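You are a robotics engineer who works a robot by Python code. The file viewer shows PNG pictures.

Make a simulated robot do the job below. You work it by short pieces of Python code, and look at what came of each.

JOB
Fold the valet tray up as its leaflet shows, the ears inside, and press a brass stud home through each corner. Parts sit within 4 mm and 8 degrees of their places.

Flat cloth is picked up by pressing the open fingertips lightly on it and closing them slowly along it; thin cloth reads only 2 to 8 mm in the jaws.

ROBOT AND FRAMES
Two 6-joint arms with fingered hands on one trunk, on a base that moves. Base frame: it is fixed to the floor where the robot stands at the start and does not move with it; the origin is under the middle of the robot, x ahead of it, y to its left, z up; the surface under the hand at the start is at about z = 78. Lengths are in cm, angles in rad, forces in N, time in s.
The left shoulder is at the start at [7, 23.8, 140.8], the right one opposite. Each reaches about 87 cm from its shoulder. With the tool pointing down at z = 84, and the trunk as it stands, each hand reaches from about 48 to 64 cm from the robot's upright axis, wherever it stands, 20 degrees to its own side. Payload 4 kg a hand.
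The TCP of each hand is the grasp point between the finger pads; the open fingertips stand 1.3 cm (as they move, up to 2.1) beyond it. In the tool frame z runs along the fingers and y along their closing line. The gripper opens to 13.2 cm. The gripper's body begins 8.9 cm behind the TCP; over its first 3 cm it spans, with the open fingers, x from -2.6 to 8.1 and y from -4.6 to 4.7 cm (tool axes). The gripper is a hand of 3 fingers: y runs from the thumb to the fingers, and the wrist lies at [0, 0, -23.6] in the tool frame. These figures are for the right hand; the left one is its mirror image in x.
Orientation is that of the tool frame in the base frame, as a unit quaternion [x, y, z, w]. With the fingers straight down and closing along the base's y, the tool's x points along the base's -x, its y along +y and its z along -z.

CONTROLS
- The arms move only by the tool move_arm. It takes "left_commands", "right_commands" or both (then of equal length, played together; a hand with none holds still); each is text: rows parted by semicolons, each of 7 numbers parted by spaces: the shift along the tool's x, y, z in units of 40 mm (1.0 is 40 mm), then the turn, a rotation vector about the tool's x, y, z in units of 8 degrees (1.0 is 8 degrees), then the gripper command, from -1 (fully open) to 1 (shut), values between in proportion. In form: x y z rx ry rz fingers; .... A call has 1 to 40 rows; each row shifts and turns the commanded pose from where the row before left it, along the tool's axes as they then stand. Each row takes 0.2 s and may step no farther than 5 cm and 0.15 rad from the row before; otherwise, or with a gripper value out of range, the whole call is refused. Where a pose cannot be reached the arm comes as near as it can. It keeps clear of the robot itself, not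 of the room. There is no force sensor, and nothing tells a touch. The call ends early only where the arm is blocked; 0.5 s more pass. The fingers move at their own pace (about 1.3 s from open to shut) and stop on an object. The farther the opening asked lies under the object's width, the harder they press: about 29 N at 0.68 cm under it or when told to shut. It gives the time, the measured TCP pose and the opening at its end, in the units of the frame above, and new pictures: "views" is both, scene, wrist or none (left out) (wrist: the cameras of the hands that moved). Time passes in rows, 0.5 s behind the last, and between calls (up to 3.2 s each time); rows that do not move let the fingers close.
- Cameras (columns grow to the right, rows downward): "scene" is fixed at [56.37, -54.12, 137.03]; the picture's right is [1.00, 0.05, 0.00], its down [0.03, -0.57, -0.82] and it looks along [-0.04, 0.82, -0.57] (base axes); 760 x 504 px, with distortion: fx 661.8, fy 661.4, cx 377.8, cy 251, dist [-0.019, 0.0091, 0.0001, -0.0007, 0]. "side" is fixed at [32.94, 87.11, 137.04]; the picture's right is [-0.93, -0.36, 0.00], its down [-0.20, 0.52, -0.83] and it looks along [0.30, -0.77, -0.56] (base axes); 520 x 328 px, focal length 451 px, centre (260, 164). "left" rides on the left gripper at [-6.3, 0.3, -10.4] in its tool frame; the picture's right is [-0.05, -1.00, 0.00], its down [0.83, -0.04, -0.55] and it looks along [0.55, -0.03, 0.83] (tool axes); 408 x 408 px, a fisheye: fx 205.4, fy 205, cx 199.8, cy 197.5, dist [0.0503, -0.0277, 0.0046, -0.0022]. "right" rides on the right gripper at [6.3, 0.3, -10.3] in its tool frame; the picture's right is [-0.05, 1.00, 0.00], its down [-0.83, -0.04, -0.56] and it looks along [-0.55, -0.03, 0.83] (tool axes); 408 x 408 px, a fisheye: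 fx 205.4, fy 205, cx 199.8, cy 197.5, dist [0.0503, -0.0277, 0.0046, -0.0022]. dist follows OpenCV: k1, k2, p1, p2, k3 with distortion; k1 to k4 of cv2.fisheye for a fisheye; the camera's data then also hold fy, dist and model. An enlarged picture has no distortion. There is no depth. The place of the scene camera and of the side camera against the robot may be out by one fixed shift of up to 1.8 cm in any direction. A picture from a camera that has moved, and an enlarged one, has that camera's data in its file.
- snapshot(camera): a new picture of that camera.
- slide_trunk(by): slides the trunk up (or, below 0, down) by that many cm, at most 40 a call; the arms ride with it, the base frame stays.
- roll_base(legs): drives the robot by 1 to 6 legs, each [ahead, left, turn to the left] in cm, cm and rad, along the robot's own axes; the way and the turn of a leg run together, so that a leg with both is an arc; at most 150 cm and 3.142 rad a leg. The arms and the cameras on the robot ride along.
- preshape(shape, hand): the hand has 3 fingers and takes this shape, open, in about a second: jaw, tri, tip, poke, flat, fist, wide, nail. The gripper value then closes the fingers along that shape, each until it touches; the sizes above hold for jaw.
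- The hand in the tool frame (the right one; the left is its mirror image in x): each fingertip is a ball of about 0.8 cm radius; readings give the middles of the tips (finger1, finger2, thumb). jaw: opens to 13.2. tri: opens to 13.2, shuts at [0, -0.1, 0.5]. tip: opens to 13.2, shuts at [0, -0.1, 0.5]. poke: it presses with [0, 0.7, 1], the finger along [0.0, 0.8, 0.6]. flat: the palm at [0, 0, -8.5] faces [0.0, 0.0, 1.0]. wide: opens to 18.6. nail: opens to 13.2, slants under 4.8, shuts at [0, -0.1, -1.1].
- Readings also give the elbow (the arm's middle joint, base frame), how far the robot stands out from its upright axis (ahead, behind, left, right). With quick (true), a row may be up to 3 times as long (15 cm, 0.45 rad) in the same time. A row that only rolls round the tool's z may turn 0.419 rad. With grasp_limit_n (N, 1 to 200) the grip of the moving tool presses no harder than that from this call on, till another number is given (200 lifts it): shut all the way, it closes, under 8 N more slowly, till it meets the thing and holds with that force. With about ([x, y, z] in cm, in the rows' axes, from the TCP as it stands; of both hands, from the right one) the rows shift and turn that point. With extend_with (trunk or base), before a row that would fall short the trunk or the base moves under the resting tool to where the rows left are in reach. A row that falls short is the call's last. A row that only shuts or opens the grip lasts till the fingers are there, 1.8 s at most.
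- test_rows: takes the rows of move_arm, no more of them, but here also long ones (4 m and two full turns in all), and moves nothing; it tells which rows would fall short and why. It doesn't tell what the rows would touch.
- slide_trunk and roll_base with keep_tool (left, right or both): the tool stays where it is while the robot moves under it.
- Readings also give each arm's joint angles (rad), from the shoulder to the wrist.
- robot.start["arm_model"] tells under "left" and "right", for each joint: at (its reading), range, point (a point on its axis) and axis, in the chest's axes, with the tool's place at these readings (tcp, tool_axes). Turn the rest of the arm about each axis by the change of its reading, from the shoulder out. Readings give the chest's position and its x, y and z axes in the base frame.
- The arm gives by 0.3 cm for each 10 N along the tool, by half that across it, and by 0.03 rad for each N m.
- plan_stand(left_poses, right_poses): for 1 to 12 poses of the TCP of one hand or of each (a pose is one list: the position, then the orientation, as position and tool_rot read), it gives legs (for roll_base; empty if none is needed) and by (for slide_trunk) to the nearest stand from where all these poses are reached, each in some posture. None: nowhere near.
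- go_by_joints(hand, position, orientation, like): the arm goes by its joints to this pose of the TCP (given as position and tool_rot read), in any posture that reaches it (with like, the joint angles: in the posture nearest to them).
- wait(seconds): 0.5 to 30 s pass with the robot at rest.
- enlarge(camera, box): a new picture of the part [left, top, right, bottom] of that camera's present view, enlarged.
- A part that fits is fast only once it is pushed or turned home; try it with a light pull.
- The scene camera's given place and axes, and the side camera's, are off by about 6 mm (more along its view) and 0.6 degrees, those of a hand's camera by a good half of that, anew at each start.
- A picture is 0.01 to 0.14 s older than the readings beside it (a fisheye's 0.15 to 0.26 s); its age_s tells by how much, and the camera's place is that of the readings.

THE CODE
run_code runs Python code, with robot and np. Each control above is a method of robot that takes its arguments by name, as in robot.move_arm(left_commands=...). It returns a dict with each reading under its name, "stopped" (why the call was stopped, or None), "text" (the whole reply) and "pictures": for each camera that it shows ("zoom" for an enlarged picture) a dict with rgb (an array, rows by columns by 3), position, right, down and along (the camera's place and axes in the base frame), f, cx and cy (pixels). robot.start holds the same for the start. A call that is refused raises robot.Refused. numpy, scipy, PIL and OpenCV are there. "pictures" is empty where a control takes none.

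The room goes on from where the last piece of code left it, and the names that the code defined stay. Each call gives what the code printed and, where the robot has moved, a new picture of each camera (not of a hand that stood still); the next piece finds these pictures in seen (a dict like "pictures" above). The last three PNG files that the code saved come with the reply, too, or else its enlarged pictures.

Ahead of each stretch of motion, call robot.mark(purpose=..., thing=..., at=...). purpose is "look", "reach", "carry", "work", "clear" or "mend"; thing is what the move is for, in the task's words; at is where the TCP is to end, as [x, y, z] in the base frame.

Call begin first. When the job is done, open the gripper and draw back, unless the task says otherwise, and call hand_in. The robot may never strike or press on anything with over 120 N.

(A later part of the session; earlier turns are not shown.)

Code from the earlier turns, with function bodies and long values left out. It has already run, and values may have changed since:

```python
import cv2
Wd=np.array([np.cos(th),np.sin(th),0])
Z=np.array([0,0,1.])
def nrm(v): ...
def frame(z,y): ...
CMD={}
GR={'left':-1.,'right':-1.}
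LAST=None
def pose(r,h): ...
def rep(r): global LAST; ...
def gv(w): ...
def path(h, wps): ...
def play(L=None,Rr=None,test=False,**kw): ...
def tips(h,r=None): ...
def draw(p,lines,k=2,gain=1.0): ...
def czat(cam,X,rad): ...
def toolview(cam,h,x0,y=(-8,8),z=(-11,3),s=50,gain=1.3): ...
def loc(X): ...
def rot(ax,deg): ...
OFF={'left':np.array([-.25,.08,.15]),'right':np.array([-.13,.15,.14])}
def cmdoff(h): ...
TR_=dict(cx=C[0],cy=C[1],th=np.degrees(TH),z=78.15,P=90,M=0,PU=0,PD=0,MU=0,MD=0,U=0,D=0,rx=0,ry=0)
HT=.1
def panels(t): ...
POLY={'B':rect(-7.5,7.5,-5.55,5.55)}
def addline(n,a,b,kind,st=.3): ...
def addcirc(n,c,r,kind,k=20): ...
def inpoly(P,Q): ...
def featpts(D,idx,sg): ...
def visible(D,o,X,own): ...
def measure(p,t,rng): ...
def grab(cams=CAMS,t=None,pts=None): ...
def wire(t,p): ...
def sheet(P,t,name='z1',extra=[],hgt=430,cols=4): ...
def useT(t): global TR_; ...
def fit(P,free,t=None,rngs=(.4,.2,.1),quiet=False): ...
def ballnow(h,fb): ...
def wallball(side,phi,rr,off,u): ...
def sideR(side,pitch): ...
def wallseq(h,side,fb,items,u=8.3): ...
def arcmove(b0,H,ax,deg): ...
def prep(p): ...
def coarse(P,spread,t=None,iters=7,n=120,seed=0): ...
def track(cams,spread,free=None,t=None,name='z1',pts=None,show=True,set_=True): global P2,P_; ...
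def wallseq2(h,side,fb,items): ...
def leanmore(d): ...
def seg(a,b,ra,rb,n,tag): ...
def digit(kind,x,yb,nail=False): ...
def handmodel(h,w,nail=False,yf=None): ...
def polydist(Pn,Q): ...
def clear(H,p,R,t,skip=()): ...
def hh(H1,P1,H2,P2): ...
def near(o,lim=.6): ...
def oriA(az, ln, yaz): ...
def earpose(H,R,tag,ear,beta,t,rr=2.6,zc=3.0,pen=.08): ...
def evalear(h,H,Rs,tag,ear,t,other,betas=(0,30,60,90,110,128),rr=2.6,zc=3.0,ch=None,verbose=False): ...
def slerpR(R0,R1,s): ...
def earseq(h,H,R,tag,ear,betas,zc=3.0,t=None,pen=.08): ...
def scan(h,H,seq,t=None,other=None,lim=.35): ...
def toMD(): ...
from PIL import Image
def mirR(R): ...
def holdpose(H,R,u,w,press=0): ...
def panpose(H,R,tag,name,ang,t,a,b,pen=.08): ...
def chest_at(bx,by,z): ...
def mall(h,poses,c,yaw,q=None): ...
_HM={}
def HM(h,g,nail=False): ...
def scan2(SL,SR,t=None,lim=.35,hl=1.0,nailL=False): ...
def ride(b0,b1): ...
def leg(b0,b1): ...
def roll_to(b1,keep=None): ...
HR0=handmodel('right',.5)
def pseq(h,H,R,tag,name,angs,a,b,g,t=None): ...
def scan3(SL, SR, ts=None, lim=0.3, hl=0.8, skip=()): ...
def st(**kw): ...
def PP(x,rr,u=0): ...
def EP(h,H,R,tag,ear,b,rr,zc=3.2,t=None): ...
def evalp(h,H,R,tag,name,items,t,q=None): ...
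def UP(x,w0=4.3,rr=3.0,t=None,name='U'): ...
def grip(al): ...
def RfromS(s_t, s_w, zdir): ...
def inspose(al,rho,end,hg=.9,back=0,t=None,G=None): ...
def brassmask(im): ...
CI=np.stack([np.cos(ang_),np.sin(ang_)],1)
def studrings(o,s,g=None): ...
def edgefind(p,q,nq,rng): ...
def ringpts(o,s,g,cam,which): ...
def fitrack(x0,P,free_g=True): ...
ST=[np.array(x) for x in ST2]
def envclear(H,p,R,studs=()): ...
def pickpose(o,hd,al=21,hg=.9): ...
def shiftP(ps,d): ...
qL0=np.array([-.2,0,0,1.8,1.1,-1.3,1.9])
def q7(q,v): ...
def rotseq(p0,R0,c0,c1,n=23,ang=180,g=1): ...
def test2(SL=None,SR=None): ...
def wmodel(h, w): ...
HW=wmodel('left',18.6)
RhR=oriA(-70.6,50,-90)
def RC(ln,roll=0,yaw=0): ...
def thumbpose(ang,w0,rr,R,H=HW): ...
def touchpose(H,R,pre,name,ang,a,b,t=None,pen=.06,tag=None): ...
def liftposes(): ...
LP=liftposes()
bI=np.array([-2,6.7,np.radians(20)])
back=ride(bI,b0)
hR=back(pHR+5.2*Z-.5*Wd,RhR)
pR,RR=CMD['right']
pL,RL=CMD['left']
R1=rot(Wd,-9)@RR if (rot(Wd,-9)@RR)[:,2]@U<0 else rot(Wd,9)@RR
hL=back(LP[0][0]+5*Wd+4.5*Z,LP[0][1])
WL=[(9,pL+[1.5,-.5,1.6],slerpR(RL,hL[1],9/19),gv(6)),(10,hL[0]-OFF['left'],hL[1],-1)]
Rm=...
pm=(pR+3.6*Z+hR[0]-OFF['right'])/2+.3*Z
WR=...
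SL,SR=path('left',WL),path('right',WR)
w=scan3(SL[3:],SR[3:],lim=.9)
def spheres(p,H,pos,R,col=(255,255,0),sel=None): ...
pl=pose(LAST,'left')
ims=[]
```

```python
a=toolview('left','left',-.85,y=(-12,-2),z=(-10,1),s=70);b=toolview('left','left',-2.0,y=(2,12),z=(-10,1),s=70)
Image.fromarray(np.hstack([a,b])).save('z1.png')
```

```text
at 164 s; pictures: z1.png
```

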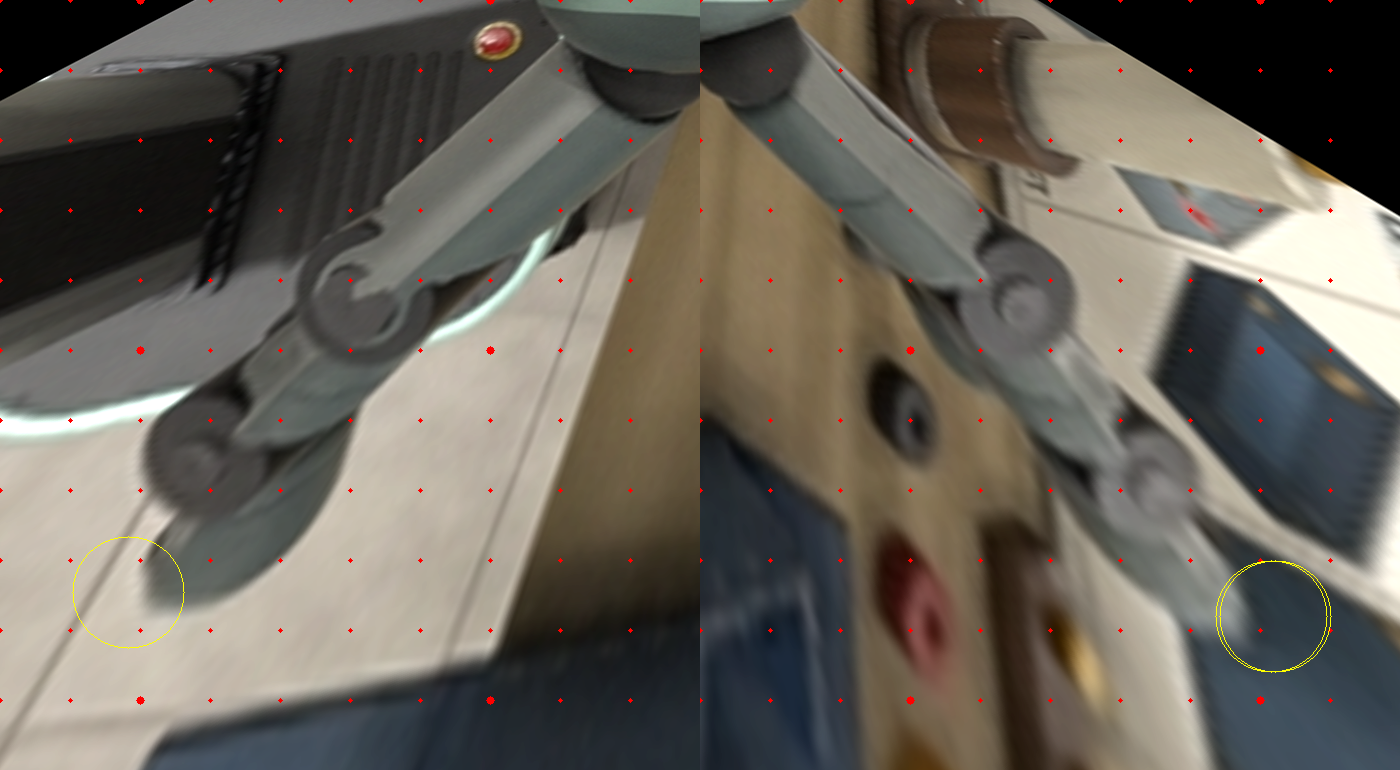

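```python
def digit2(kind,x,K,D,B):
    K,D,B=map(np.array,(K,D,B));sg=1 if kind=='f' else -1;r=.78 if kind=='f' else .88;d=nrm(B-D);b=np.array([d[1],-d[0]])
    N=[B+.7*d+(r-.2)*b,B-.05*d+(r+.06)*b];P=lambda v:[x,sg*v[0],v[1]];tg=('T' if kind=='t' else 'f%+d'%np.sign(x))
    S=[(np.array(P(B)),r,tg+'ball')]+seg(P(B),P(D),r,r+.02,7,tg+'dist')[1:]+seg(P(D),P(K),r+.04,r+.1,8,tg+'mid')+seg(P(K),P([2.8,-9.4]),r+.12,r+.15,8,tg+'prox')
    return S+[(np.array(P(n_))+[dx,0,0],.12,tg+'nail') for n_ in N for dx in(-.36,0,.36)]
WJ={13.2:dict(f=([6.9,-5.3],[7.6,-1.65],[7.4,.5]),t=([7.2,-5.5],[7.5,-1.7],[7.5,.35])),18.6:dict(f=([6.6,-5.65],[8.65,-2.95],[10.2,-1.2]),t=([6.8,-5.75],[9.1,-3.45],[10.16,-1.53]))}
def wmodel(h,w):
    ks=sorted(WJ);J={k:np.array([[np.interp(w,ks,[WJ[a][k][i][j] for a in ks]) for j in(0,1)] for i in range(3)]) for k in'ft'}
    S=digit2('f',1.2,*J['f'])+digit2('f',-1.2,*J['f'])+digit2('t',0,*J['t']);X,r,tg=handmodel(h,5);k=np.isin(tg,['palm','wrist','cam'])
    return np.vstack([[s[0] for s in S],X[k]]),np.r_[[s[1] for s in S],r[k]],np.r_[[s[2] for s in S],tg[k]]
HW=wmodel('left',18.6);iT=list(HW[2]).index('Tball');iF=list(HW[2]).index('f-1ball')
LIFT=[(-14,4.7,3.2,73,13,22),(0,4.6,3.2,73,12,22),(15,4.6,3.1,73,10.5,22),(30,4.6,3.0,72,8,21),(45,4.6,2.9,72,6,20),(59,4.6,2.8,71,4,18),(72,4.6,2.7,71,2.5,15),(82,4.6,2.6,70,1.5,11.5),(88,4.6,2.55,70,.7,7.5),(89,4.6,2.55,70,0,4)]
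def liftposes():
    return [(*touchpose(HW,RC(ln,-ro,yw),'T','U',a,w0,rr),RC(ln,-ro,yw)) for a,w0,rr,ln,ro,yw in LIFT]
pHR,_=holdpose(HR0,RhR,0,0.35)
LP=liftposes();chN=np.array(LAST['chest position']);yawN=LAST['robot x, y, heading'][2]
for p,tt,R in LP:
    print(round(tt['U']),near(clear(HW,p,R,tt),.7),near(envclear(HW,p,R),1.5),hh(HW,(p,R),HR0,(pHR,RhR))[0],loc(p),loc(HW[0][iT]@R.T+p),loc(HW[0][iF]@R.T+p),mall('left',[(p,R)],chN,yawN,q7(qL0,0)))
print(near(clear(HR0,pHR,RhR,TR_),1))
```

```text
-14 {'U': (-0.06, 'Tdist'), 'table': (0.09, 'palm')} {'table': (0.09, 'palm')} 8.64 [ 0.48  7.09 -0.26] [10.3   4.7  -2.11] [-8.13 11.43  3.5 ] 0.1
0 {'U': (-0.06, 'Tdist'), 'table': (0.64, 'palm')} {'table': (0.64, 'palm')} 8.67 [0.85 7.   0.25] [10.7   4.6  -1.43] [-7.81 11.36  3.84] 0.1
15 {'U': (-0.06, 'Tdist')} {'table': (1.3, 'palm')} 8.52 [0.95 7.02 0.84] [10.84  4.6  -0.57] [-7.8  11.41  4.17] 0.1
30 {'U': (-0.06, 'Tdist')} {'table': (1.28, 'f+1ball')} 8.27 [0.78 6.87 1.2 ] [10.76  4.6   0.26] [-8.18 11.13  4.12] 0.09
45 {'U': (-0.06, 'Tdist')} {'table': (1.35, 'f+1ball')} 7.89 [0.42 6.71 1.63] [10.46  4.6   1.04] [-8.7  10.84  4.2 ] 0.09
59 {'U': (-0.06, 'Tdist')} {'table': (1.24, 'f+1ball')} 7.48 [-0.07  6.37  1.85] [10.04  4.6   1.64] [-9.42 10.19  4.08] 0.08
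72 {'U': (-0.06, 'Tdist')} {'table': (1.13, 'f+1ball')} 7.06 [-0.63  5.84  2.01] [9.57 4.6  2.07] [-10.22   9.17   3.98] 0.07
82 {'P': (0.54, 'Tmid'), 'PU': (0.51, 'Tdist'), 'U': (-0.06, 'Tdist')} {'table': (1.0, 'f+1ball')} 6.74 [-1.06  5.22  2.03] [9.19 4.6  2.29] [-10.87   7.95   3.84] 0.06
88 {'P': (0.22, 'Tmid'), 'PU': (0.2, 'Tdist'), 'U': (-0.06, 'Tdist')} {'table': (0.83, 'f+1ball')} 6.58 [-1.27  4.5   2.  ] [9.  4.6 2.4] [-11.27   6.54   3.66] 0.05
89 {'P': (0.13, 'Tmid'), 'PU': (0.13, 'Tdist'), 'U': (-0.06, 'Tdist'), 'D': (0.06, 'f-1dist'), 'table': (0.6, 'f+1ball')} {'table': (0.6, 'f+1ball')} 6.62 [-1.19  3.87  1.9 ] [9.04 4.6  2.42] [-11.32   5.3    3.44] 0.04
{'B': (-0.0, 'f-1nail'), 'M': (0.57, 'f-1prox'), 'table': (0.2, 'f-1nail')}
at 164 s; pictures: none, as the robot has not moved
```

```python
_HM0=HM
def HM(h,g,nail=False):
    if h=='left' and WIDE:
        k=('W',round((1-g)*9.3*5)/5)
        if k not in _HM: _HM[k]=wmodel('left',k[1])
        return _HM[k]
    return _HM0(h,g,nail)
WIDE=True
def gw(w): return float(np.clip(1-w/9.3,-1,1))
LIFT[0]=(-13,4.7,3.2,70,16,21);LIFT[1]=(0,4.6,3.2,70,14,21);LIFT[2]=(15,4.6,3.1,70.5,11,21);LIFT[3]=(30,4.6,3.0,71,8,21);LIFT[-1]=(89,4.6,2.55,70,0,5.2);LIFT[-2]=(88,4.6,2.55,70,.7,8)
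LP=liftposes();OFF['left']=np.array([.36,-.19,.13]);OFF['right']=np.array([.42,-.18,.24])
p0,_,R0=LP[0]
WL=[(5,p0+2.8*Wd+.5*Z-OFF['left'],R0,-1),(3,p0-OFF['left'],None,None)]
WR=[(5,pHR+1.0*Z-OFF['right'],RhR,gv(.5)),(3,pHR-.55*Z-OFF['right'],None,None)]
SL,SR=path('left',WL),path('right',WR)
w=scan3(SL,None,lim=.6);w2=scan3(None,SR[:5],lim=.6);print(w,w2)
if min(w,w2)>.25 and test2(SL,SR):
    robot.mark(purpose='reach',thing='second end wall of the valet tray',at=p0.round(1).tolist())
    r=play(SL,SR)
    t=track(('scene','side','left','right'),dict(cx=.1,cy=.1,th=.5),['cx','cy','th','P','M','U','D'])
    print(cmdoff('left'),cmdoff('right'),loc(tips('left')))
```

```text
7 {'l': {'U': (0.56, 'Tdist')}} (11.23, 'f-1mid', 'f+1nail')
0.56 1.0
t 166.3 stopped None base [-2.07, 6.92, 0.35] chest [-1.67, 6.69, 128.74]
left [39.17 20.36 78.35] err [ 0.24 -0.17  0.07] rot [-0.1  0.1  0.1] w 18.44 [[-1.21, 10.16, -1.19], [1.16, 10.25, -1.33], [-0.01, -10.16, -1.53]] [-0.068, -0.082, 0.0, 1.396, 1.208, -1.251, -0.449]
right [40.15 13.71 80.3 ] err [ 0.47 -0.07  0.6 ] rot [ 0.5 -0.4  0.1] w 0.56 [[1.24, 1.01, 0.47], [-1.22, 0.9, 0.4], [0.05, -1.15, 0.39]] [-0.005, 0.068, 0.0, 1.628, 0.948, -1.588, 0.044]
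{'cx': 40.72, 'cy': 13.54, 'th': 97.36, 'P': 85.06, 'M': 89.61, 'U': 0.68, 'D': 52.85} {'P': 332, 'U': 407, 'M': 65, 'D': 336, 'MD': 5, 'PD': 103, 'PU': 61, 'MU': 2} med res mm 0.14 {'left': [0.21, -0.07, -0.07], 'right': [-0.05, 0.05, -0.08], 'scene': [0.04, 0.03, 0.01], 'side': [-0.04, -0.06, -0.1]}
(array([ 0.3 , -0.21,  0.15]), array([-0.06,  0.04, -0.09])) (array([ 0.46, -0.22,  0.22]), array([0.01, 0.15, 0.39])) [[-7.81 10.98  4.36]
 [-8.11 12.1   2.29]
 [10.44  4.73 -2.16]]
at 166 s; pictures: scene, right, left, side, z1.png
```

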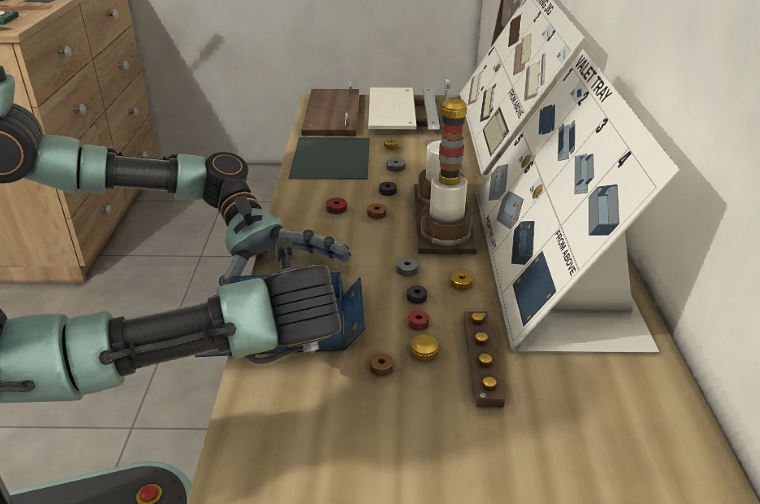

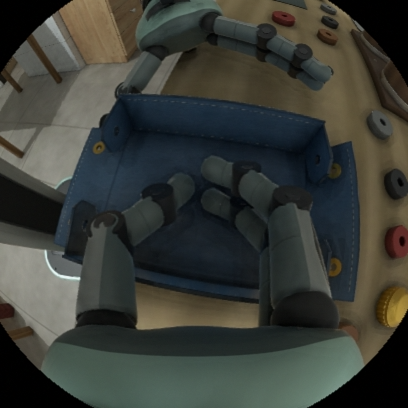

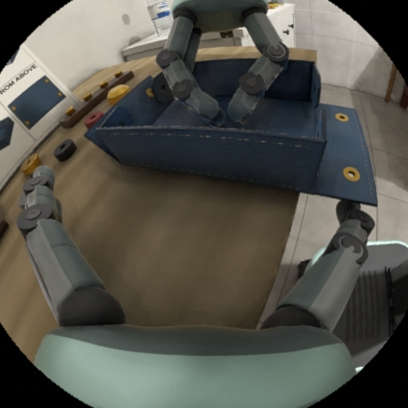

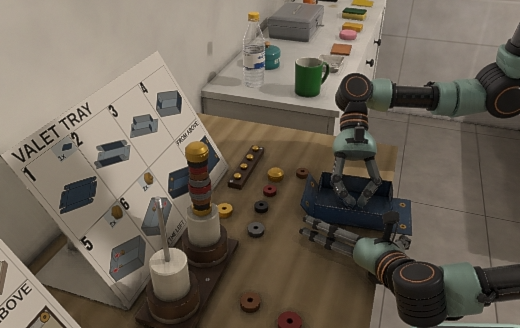

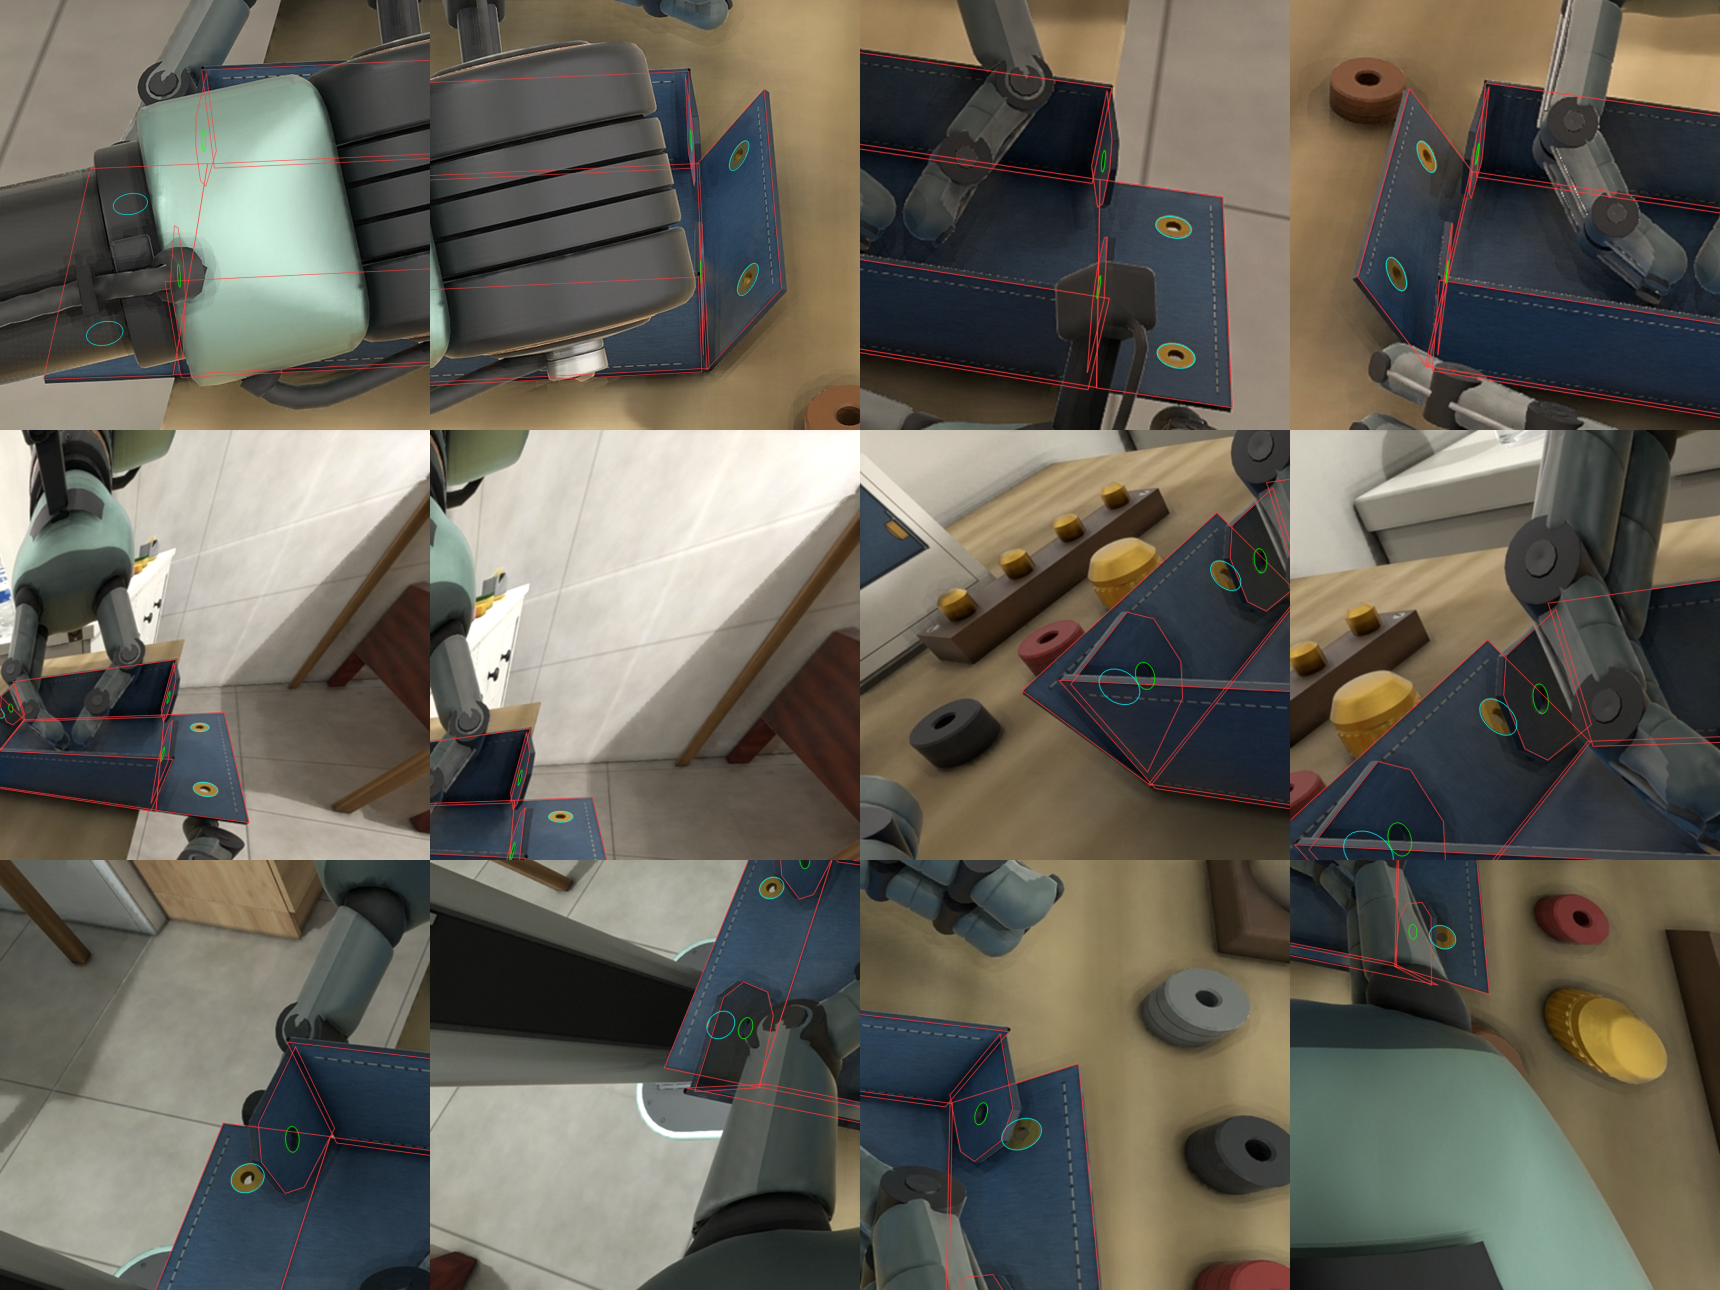

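```python
OFF['left']=np.array([.28,-.19,.11]);LP=liftposes()
SL=[(p-OFF['left'],R,-1) for p,tt,R in LP[1:]]
pR,RR=CMD['right'];SR=[(pR-.12*Z,RR,GR['right'])]
if test2(SL,SR):
    robot.mark(purpose='work',thing='second end wall of the valet tray',at=LP[-1][0].round(1).tolist())
    r=play(SL,SR)
    t=track(('scene','side','left','right'),dict(cx=.15,cy=.15,th=1,U=4,D=3),['cx','cy','th','P','M','U','D'],st(U=87))
    print(cmdoff('left'),cmdoff('right'),loc(tips('left')),near(clear(HW,*pose(LAST,'left'),TR_),.7))
```

```text
t 168.6 stopped None base [-2.08, 6.91, 0.35] chest [-1.71, 6.7, 128.72]
left [41.32 17.81 80.2 ] err [ 0.18 -0.14  0.16] rot [-0.  -0.  -0.3] w 18.5 [[-1.21, 10.16, -1.19], [1.16, 10.25, -1.33], [-0.11, -10.21, -1.55]] [0.239, -0.127, 0.0, 1.094, 1.087, -1.56, -0.246]
right [40.16 13.67 80.32] err [ 0.48 -0.11  0.74] rot [ 0.5 -0.4  0.1] w 0.55 [[1.24, 1.01, 0.47], [-1.24, 0.99, 0.48], [0.05, -1.15, 0.39]] [-0.003, 0.07, 0.0, 1.628, 0.949, -1.588, 0.044]
{'cx': 40.71, 'cy': 13.63, 'th': 97.32, 'P': 85.02, 'M': 89.85, 'U': 83.25, 'D': 52.85} {'P': 250, 'U': 168, 'M': 31, 'D': 393, 'PU': 130, 'MU': 83, 'PD': 108, 'MD': 40} med res mm 0.16 {'left': [0.08, -0.01, -0.05], 'right': [-0.01, -0.04, -0.03], 'scene': [0.01, 0.0, -0.0], 'side': [-0.01, -0.01, 0.0]}
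(array([ 0.21, -0.18,  0.11]), array([-0.03,  0.03,  0.05])) (array([ 0.44, -0.21,  0.23]), array([0.04, 0.1 , 0.52])) [[-11.2    5.65   3.5 ]
 [-11.21   6.59   1.32]
 [  9.15   4.59   2.58]] {'P': (0.22, 'Tmid'), 'PU': (0.22, 'Tdist'), 'U': (-0.25, 'Tdist'), 'D': (0.2, 'f-1dist'), 'table': (0.65, 'f+1ball')}
at 169 s; pictures: scene, left, side, z1.png
```

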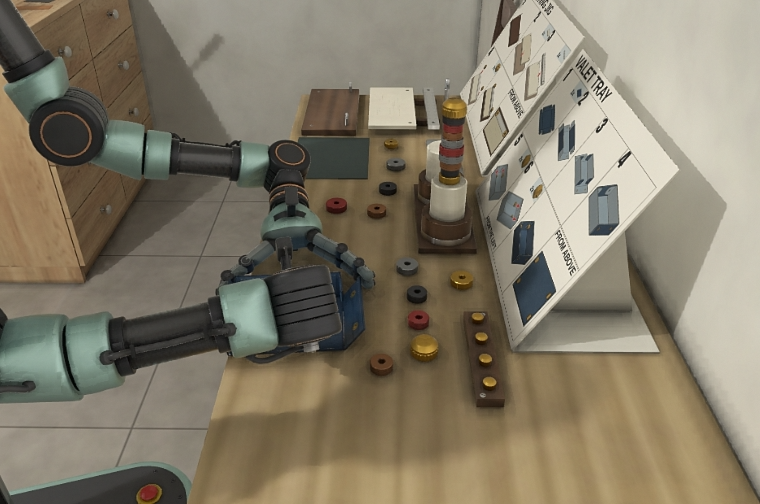

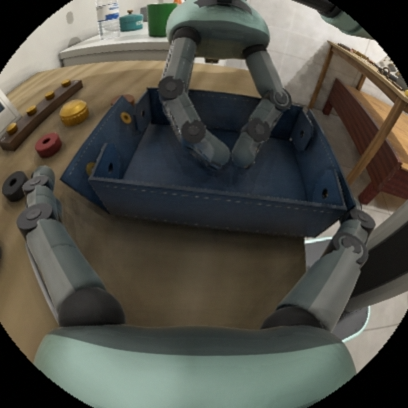

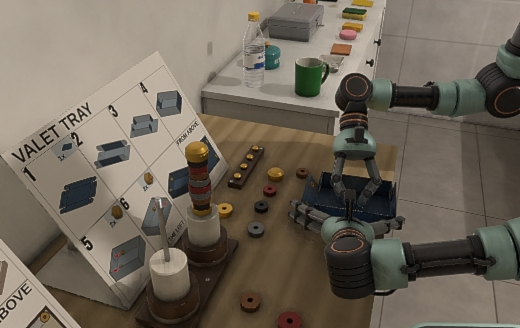

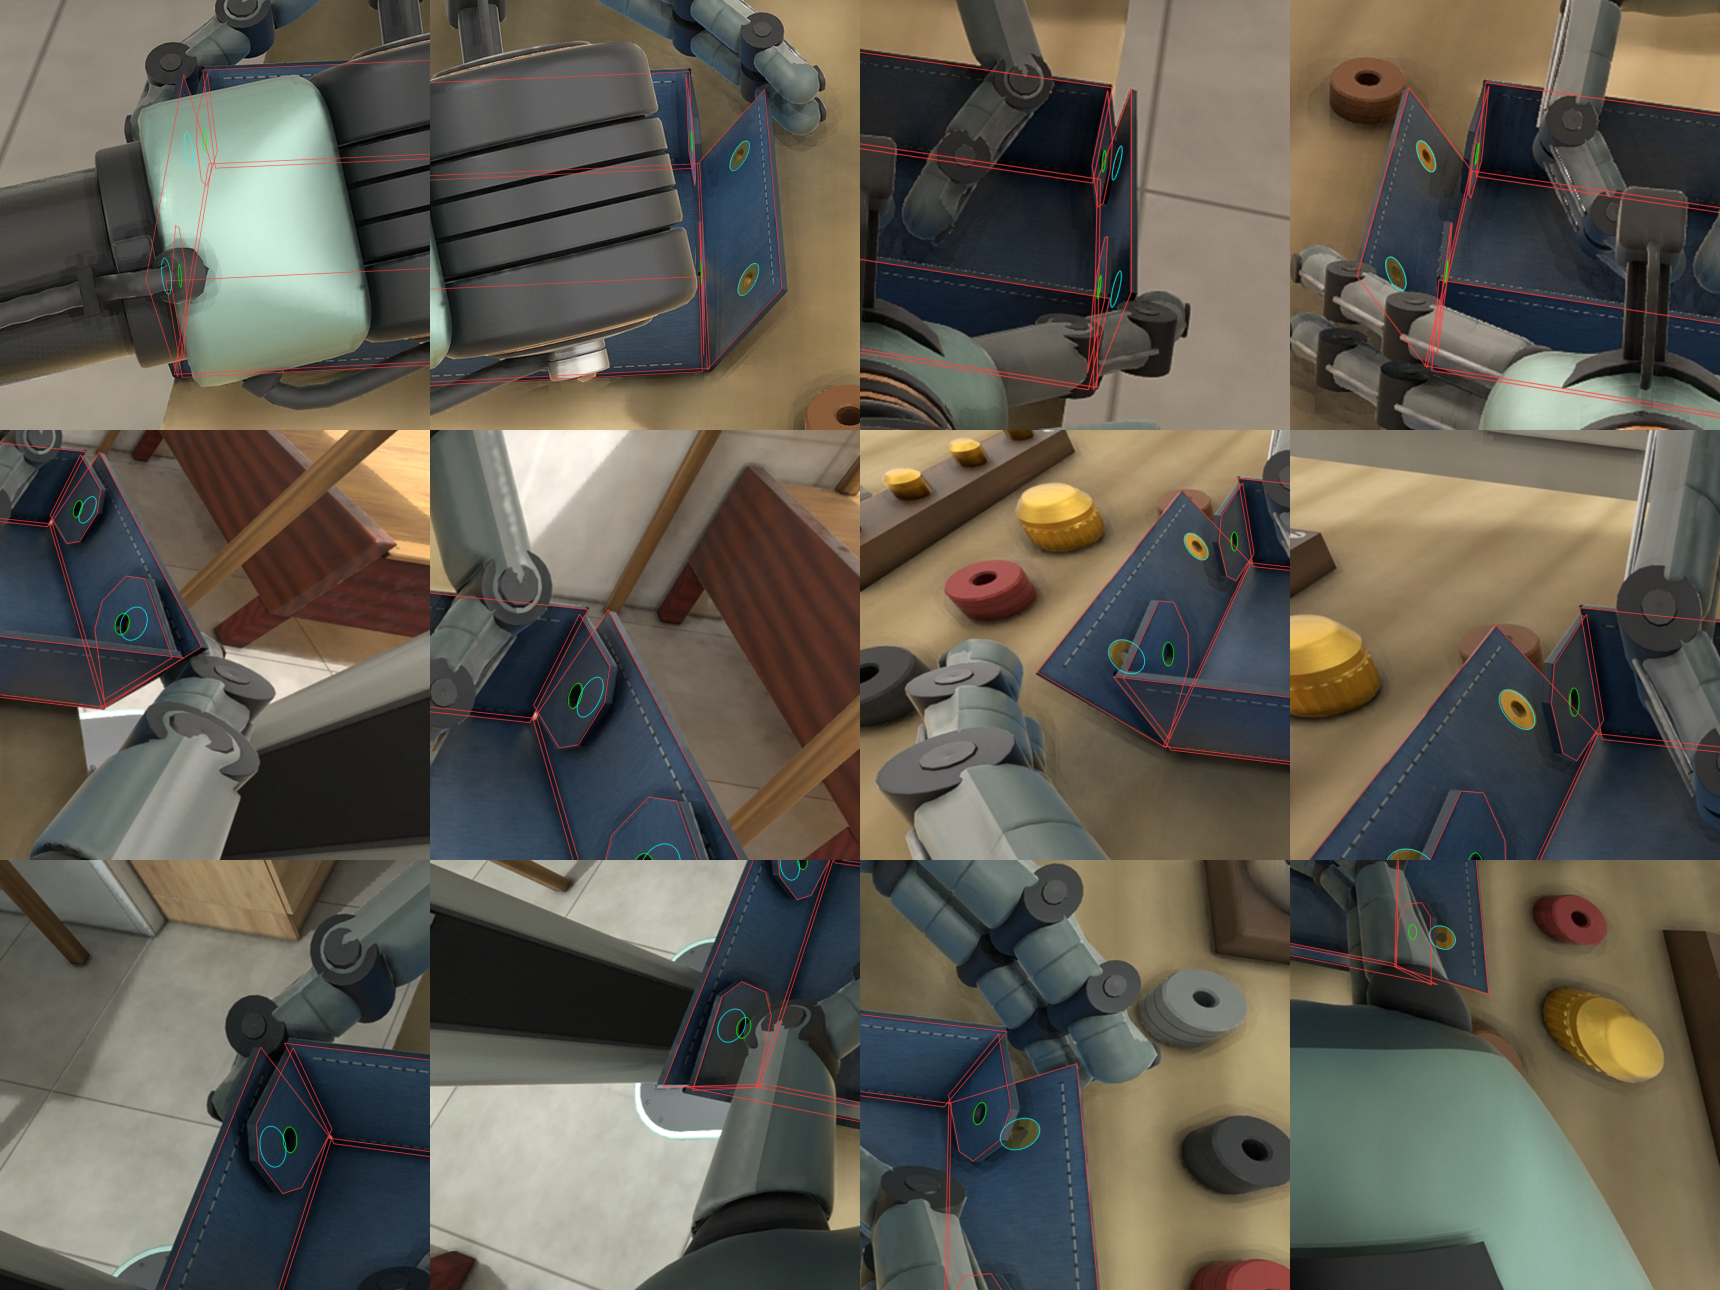

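```python
OFF['left']=np.array([.2,-.16,.13])
def wallangle(H,p,R,pre,name,t,pen=.1):
    k=np.char.startswith(H[2],pre);X=H[0][k]@R.T+p
    for a in np.arange(50,100,.5):
        tt=dict(t);tt[name]=a;o,e1,e2,nn=panels(tt)[name];Y=X-o
        if (np.hypot(polydist(POLY[name],np.stack([Y@e1,Y@e2],1)),np.maximum(abs(Y@nn)-HT,0))-H[1][k]).min()>-pen and (Y@nn).max()<0 or False:
            if a>50 or True: 
                if (np.hypot(polydist(POLY[name],np.stack([Y@e1,Y@e2],1)),np.maximum(abs(Y@nn)-HT,0))-H[1][k]).min()>-pen: return a
    return a
CL=[]
for op,yw in((18.1,3.8),(17.5,2.4),(16.9,1.2),(16.4,.4)):
    H=wmodel('left',op);R=RC(70,0,yw);p,tt=touchpose(H,R,'T','U',84,4.55,2.6,pen=.25);CL.append((p,R,op))
    print(op,loc(p),loc(H[0][iT]@R.T+p),loc(H[0][iF]@R.T+p),loc(H[0][0]@R.T+p),near(clear(H,p,R,dict(tt,D=90)),1.5))
```

```text
18.1 [-0.92  3.94  1.89] [9.05 4.55 2.35] [-10.8    5.16   3.37] [-10.75   5.98   1.12] {'P': (0.19, 'Tmid'), 'PU': (0.19, 'Tmid'), 'PD': (1.29, 'f-1mid'), 'U': (-0.25, 'Tdist'), 'D': (1.28, 'f-1mid'), 'table': (0.54, 'f+1ball')}
17.5 [-0.65  3.88  1.96] [9.01 4.55 2.36] [-10.25   4.67   3.38] [-10.22   5.49   1.13] {'P': (0.21, 'Tmid'), 'PU': (0.2, 'Tmid'), 'PD': (0.84, 'f-1mid'), 'U': (-0.25, 'Tdist'), 'D': (0.79, 'f-1mid'), 'table': (0.55, 'f+1ball')}
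16.9 [-0.38  3.86  2.04] [8.96 4.55 2.36] [-9.69  4.27  3.4 ] [-9.67  5.09  1.14] {'B': (1.46, 'f+1dist'), 'P': (0.23, 'Tmid'), 'PU': (0.22, 'Tdist'), 'PD': (0.45, 'f-1mid'), 'U': (-0.25, 'Tdist'), 'D': (0.35, 'f-1mid'), 'table': (0.56, 'f+1ball')}
16.4 [-0.17  3.9   2.1 ] [8.91 4.55 2.37] [-9.23  4.03  3.41] [-9.22  4.85  1.15] {'B': (1.19, 'f+1dist'), 'P': (0.13, 'f-1mid'), 'PU': (0.23, 'Tdist'), 'PD': (0.16, 'f-1mid'), 'U': (-0.25, 'Tdist'), 'D': (0.01, 'f-1mid'), 'table': (0.57, 'f+1ball')}
at 169 s; pictures: none, as the robot has not moved
```

```python
SL=[]
for op,yw,w0 in((18.15,3.8,4.6),(17.7,2.6,4.65),(17.25,1.4,4.7),(16.8,.4,4.75)):
    H=wmodel('left',op);R=RC(70,0,yw);p,tt=touchpose(H,R,'T','U',84,w0,2.62,pen=.25);SL.append((p-OFF['left'],R,gw(op)))
if test2(SL):
    robot.mark(purpose='work',thing='both end walls of the valet tray',at=SL[-1][0].round(1).tolist())
    r=play(SL,None)
    t=track(('scene','side','left','right'),dict(cx=.15,cy=.15,th=1,U=4,D=7),['cx','cy','th','P','M','U','D'],st(D=78))
    print(cmdoff('left'),cmdoff('right'),loc(tips('left')))
    a=toolview('left','left',-.85,y=(-12,-2),z=(-10,1),s=70);b=toolview('left','left',-1.9,y=(2,12),z=(-10,1),s=70)
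    Image.fromarray(np.hstack([a,b])).save('z2.png')
```

```text
t 169.9 stopped None base [-2.07, 6.92, 0.35] chest [-1.73, 6.8, 128.71]
left [40.54 17.74 80.34] err [ 0.14 -0.04  0.14] rot [0.  0.1 0.1] w 15.99 [[-1.19, 8.31, -0.12], [1.25, 8.24, -0.02], [0.01, -8.69, -0.38]] [0.276, -0.126, 0.0, 1.051, 1.072, -1.625, -0.276]
right [40.3  13.55 80.35] err [ 0.62 -0.23  0.77] rot [ 0.5 -0.4  0.2] w 0.58 [[1.24, 1.01, 0.47], [-1.2, 1.09, 0.51], [0.05, -1.15, 0.39]] [-0.003, 0.072, 0.0, 1.63, 0.949, -1.588, 0.044]
{'cx': 40.91, 'cy': 13.54, 'th': 96.35, 'P': 84.53, 'M': 89.74, 'U': 89.78, 'D': 87.44} {'P': 252, 'M': 33, 'PU': 131, 'MU': 46, 'U': 154, 'PD': 109, 'MD': 36, 'D': 107} med res mm 0.17 {'left': [-0.01, -0.06, -0.19], 'right': [-0.03, 0.06, -0.06], 'scene': [-0.0, 0.0, 0.03], 'side': [0.01, -0.03, 0.01]}
(array([ 0.39, -0.07,  0.19]), array([-0.25,  0.03, -0.06])) (array([ 0.48, -0.2 ,  0.23]), array([ 0.14, -0.03,  0.55])) [[-8.41  4.14  3.24]
 [-8.32  4.88  0.91]
 [ 8.6   4.35  2.22]]
at 170 s; pictures: scene, left, side, z1.png, z2.png
```

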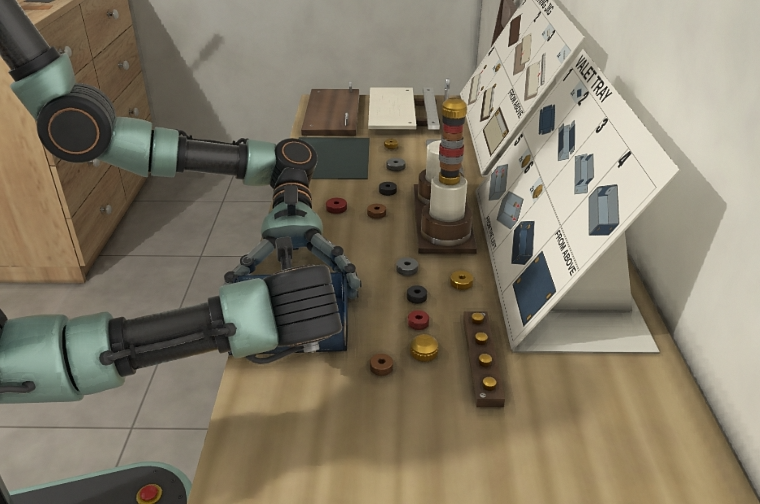

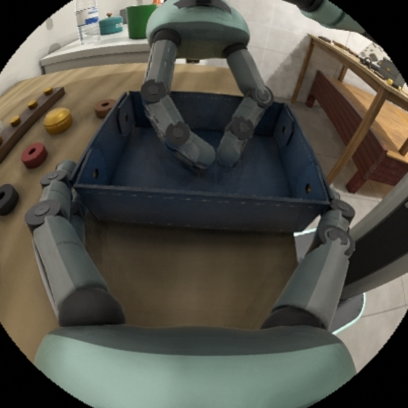

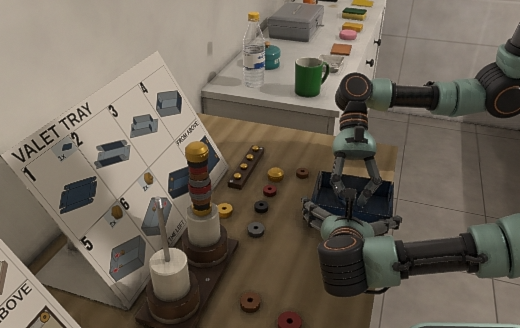

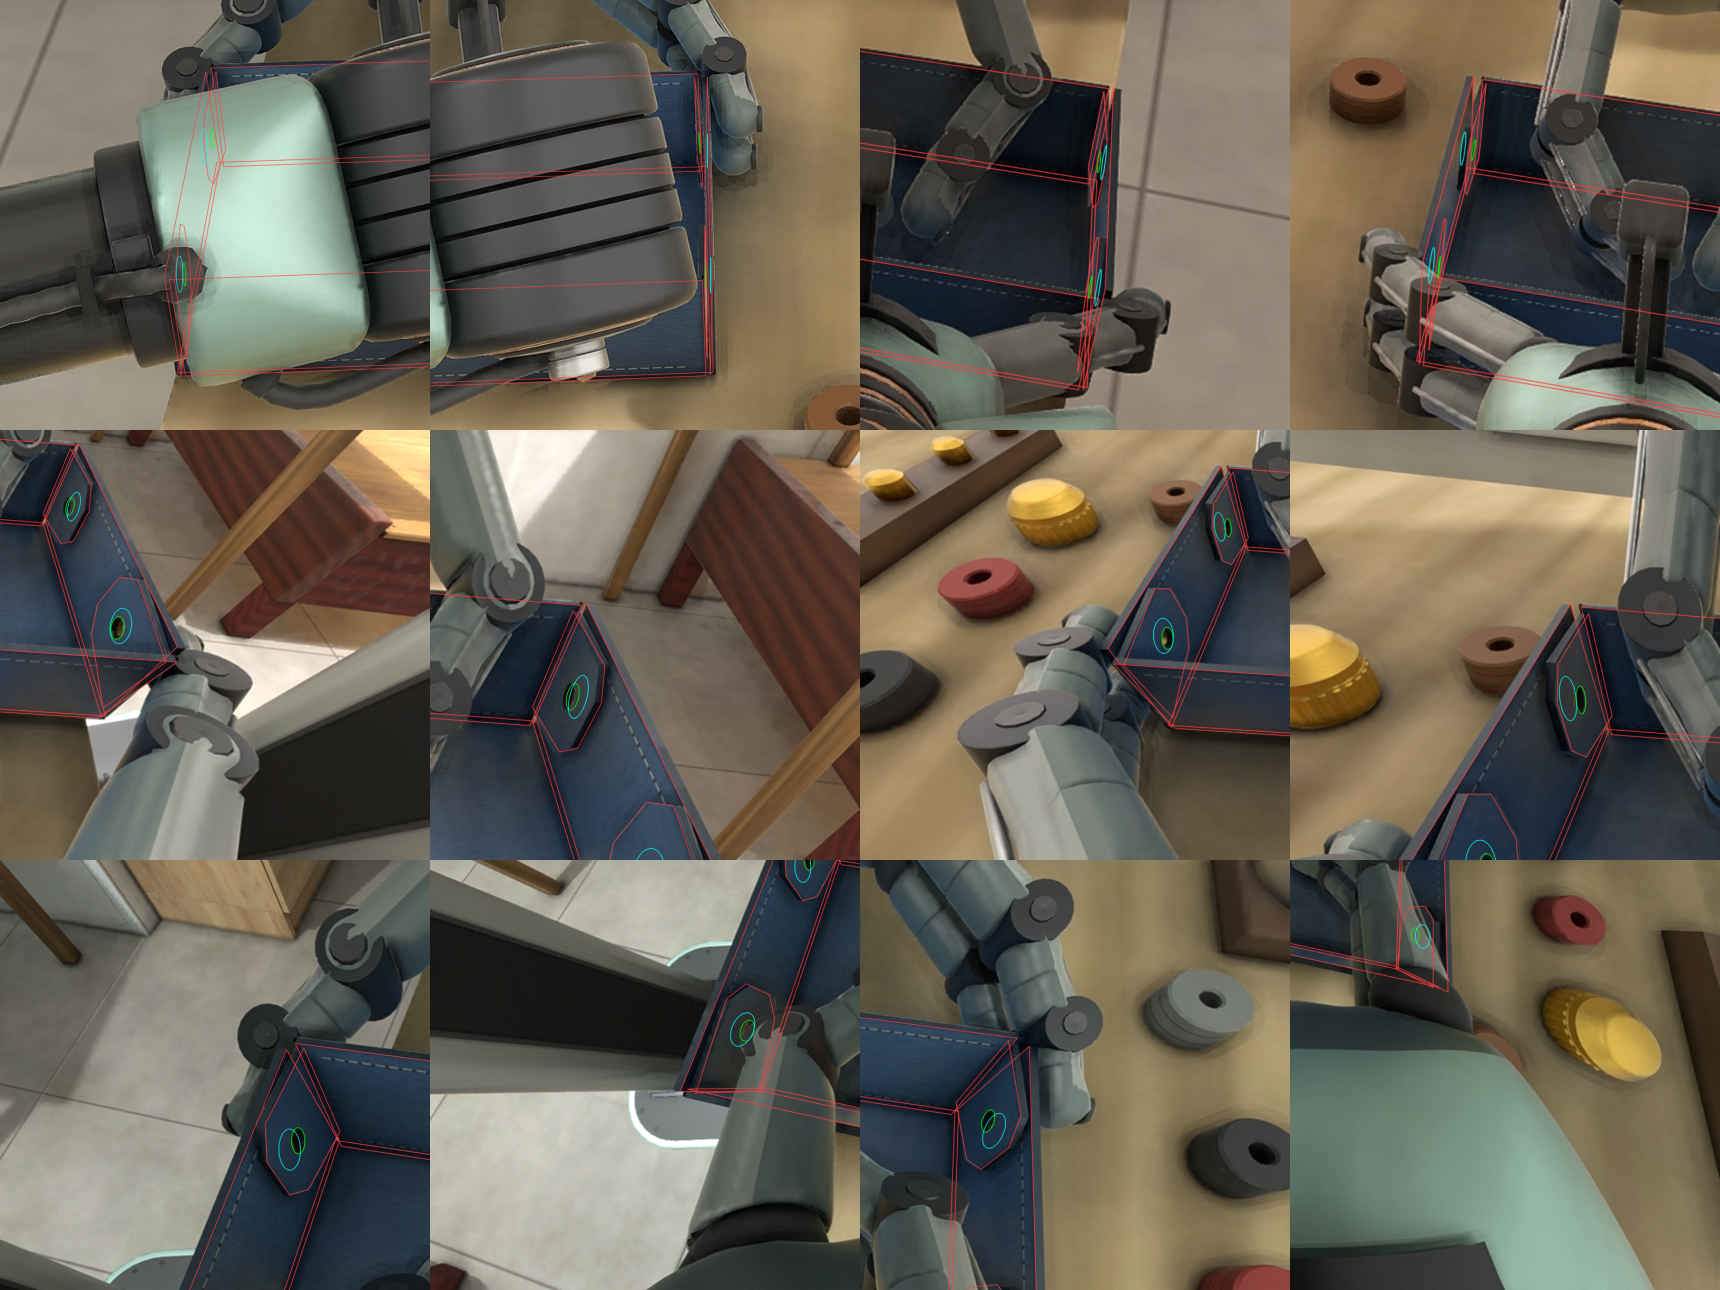

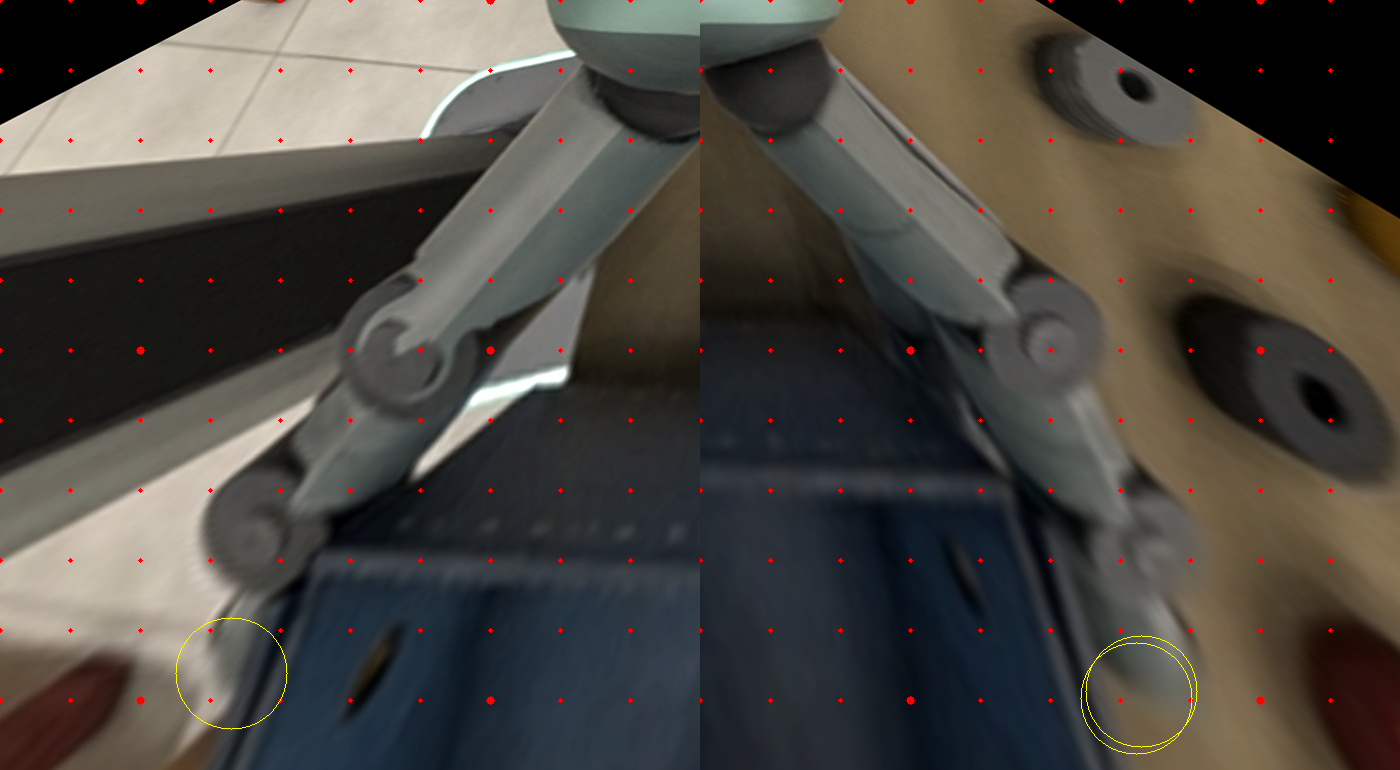

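```python
WJ[16.0]=dict(f=([6.8,-5.3],[8.25,-2.2],[8.3,-.07]),t=([6.2,-5.1],[8.2,-2.5],[8.69,-.38]));_HM.clear()
HLc=wmodel('left',16.0)
_HM1=HM
def HM(h,g,nail=False): return HLc if (h=='left' and CLAMP) else _HM1(h,g,nail)
CLAMP=True
def envscan(S,studs,lim=.6,h='right'):
    w=9
    for i,(p,R,g) in enumerate(S):
        c=envclear(HM(h,g),p+OFF[h],R,studs);w=min(w,min(v[0] for v in c.values()))
        if near(c,lim): print(i,near(c,lim))
    return w
pk,Rk=pickpose(ST[0],45,21,.92)
pre=pk-2.0*Rk[:,2]+1.0*Z
pR,RR=CMD['right']
WR=[(4,pR+5.6*Z-1.8*Wd,None,None),(7,np.array([54,2,87.5]),slerpR(RR,Rk,.62),gv(2.8)),(7,pre-OFF['right'],Rk,None)]
SR=path('right',WR)
w=scan3(None,SR[1:],lim=.5);w2=envscan(SR[2:],range(4),1.0);print(w,w2,test2(None,SR),pre.round(1))
```

```text
2.31 1.66 True [65.   1.  82.7]
at 170 s; pictures: scene, side
```

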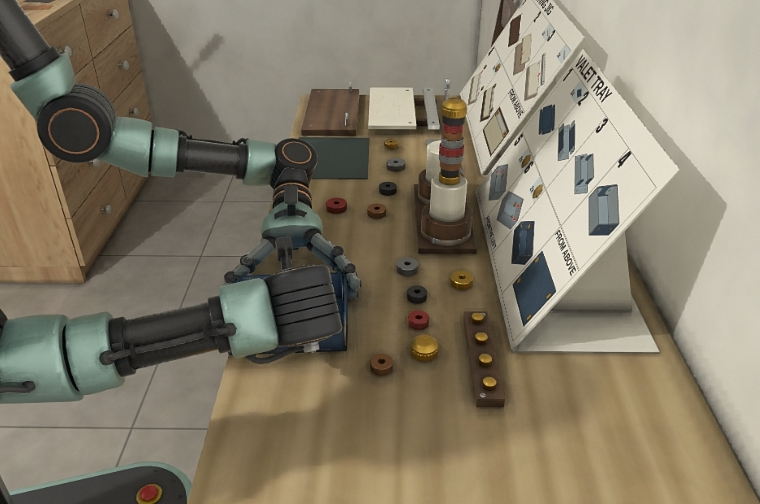

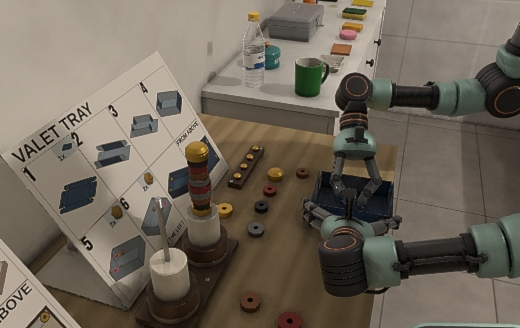

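```python
robot.mark(purpose='reach',thing='first brass stud',at=pk.round(1).tolist())
r=play(None,SR)
t=track(('scene','side','left'),dict(cx=.15,cy=.15,th=1,U=2,D=2),['cx','cy','th','z','rx','ry','P','M','U','D','PU','PD'],set_=False)
print(cmdoff('left'),cmdoff('right'))
def studlines(o,s,col=(0,255,0),n=3): return [(np.vstack([L,L[:1]]),col) for L in studrings(o,s)[:n]]
def balllines(p,h='right',col=(255,255,0)):
    L=[]
    for x,r_ in zip(tips(h),(.78,.78,.87)):
        A=frame(x-p['position'],[.1,.2,1]);L.append((x+r_*CI[np.r_[0:72,0]]@A[:,:2].T,col))
    return L
def studview(X,lines,cams=('right','scene','side'),rad=3.2,name='z2',gain=1.2):
    ims=[]
    for c in cams:
        p=czat(c,X,rad);im=draw(p,lines+balllines(p),k=2,gain=gain);h,w=im.shape[:2];m=min(h,w);ims.append(cv2.resize(im[(h-m)//2:(h+m)//2,(w-m)//2:(w+m)//2],(640,640),interpolation=cv2.INTER_AREA))
    Image.fromarray(np.hstack(ims)).save(name+'.png')
studview(ST[0]+[-.7,-.5,1.6],studlines(ST[0],-Z)+studlines(ST[1],-Z),rad=3.8)
```

```text
t 174.5 stopped None base [-2.07, 6.92, 0.35] chest [-1.53, 6.7, 128.79]
left [40.63 17.42 80.4 ] err [ 0.23 -0.36  0.2 ] rot [ 0.   0.3 -0. ] w 15.87 [[-1.23, 8.57, -0.22], [1.22, 8.79, -0.28], [0.0, -8.87, -0.49]] [0.272, -0.129, 0.0, 1.056, 1.066, -1.627, -0.272]
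right [65.02  1.09 82.56] err [ 0.45 -0.11  0.07] rot [-0.1  0.   0.2] w 2.87 [[1.19, 2.19, 0.49], [-1.22, 2.24, 0.47], [0.01, -2.32, 0.43]] [0.002, 0.351, 0.0, 1.412, 1.438, -0.524, -0.052]
{'cx': 41.21, 'cy': 13.29, 'th': 96.18, 'z': 78.16, 'rx': -0.02, 'ry': -0.02, 'P': 83.96, 'M': 90.78, 'U': 87.79, 'D': 89.97, 'PU': 89.1, 'PD': 89.51} {'P': 380, 'M': 325, 'PU': 55, 'MU': 55, 'U': 94, 'PD': 56, 'MD': 99, 'D': 85} med res mm 0.14 {'left': [0.0, -0.0, -0.08], 'scene': [0.0, 0.04, 0.02], 'side': [0.0, -0.03, -0.02]}
(array([ 0.23, -0.2 ,  0.12]), array([-0.01, -0.16,  0.07])) (array([ 0.46, -0.22,  0.22]), array([-0.01,  0.11, -0.15]))
at 175 s; pictures: scene, right, side, z1.png, z2.png
```

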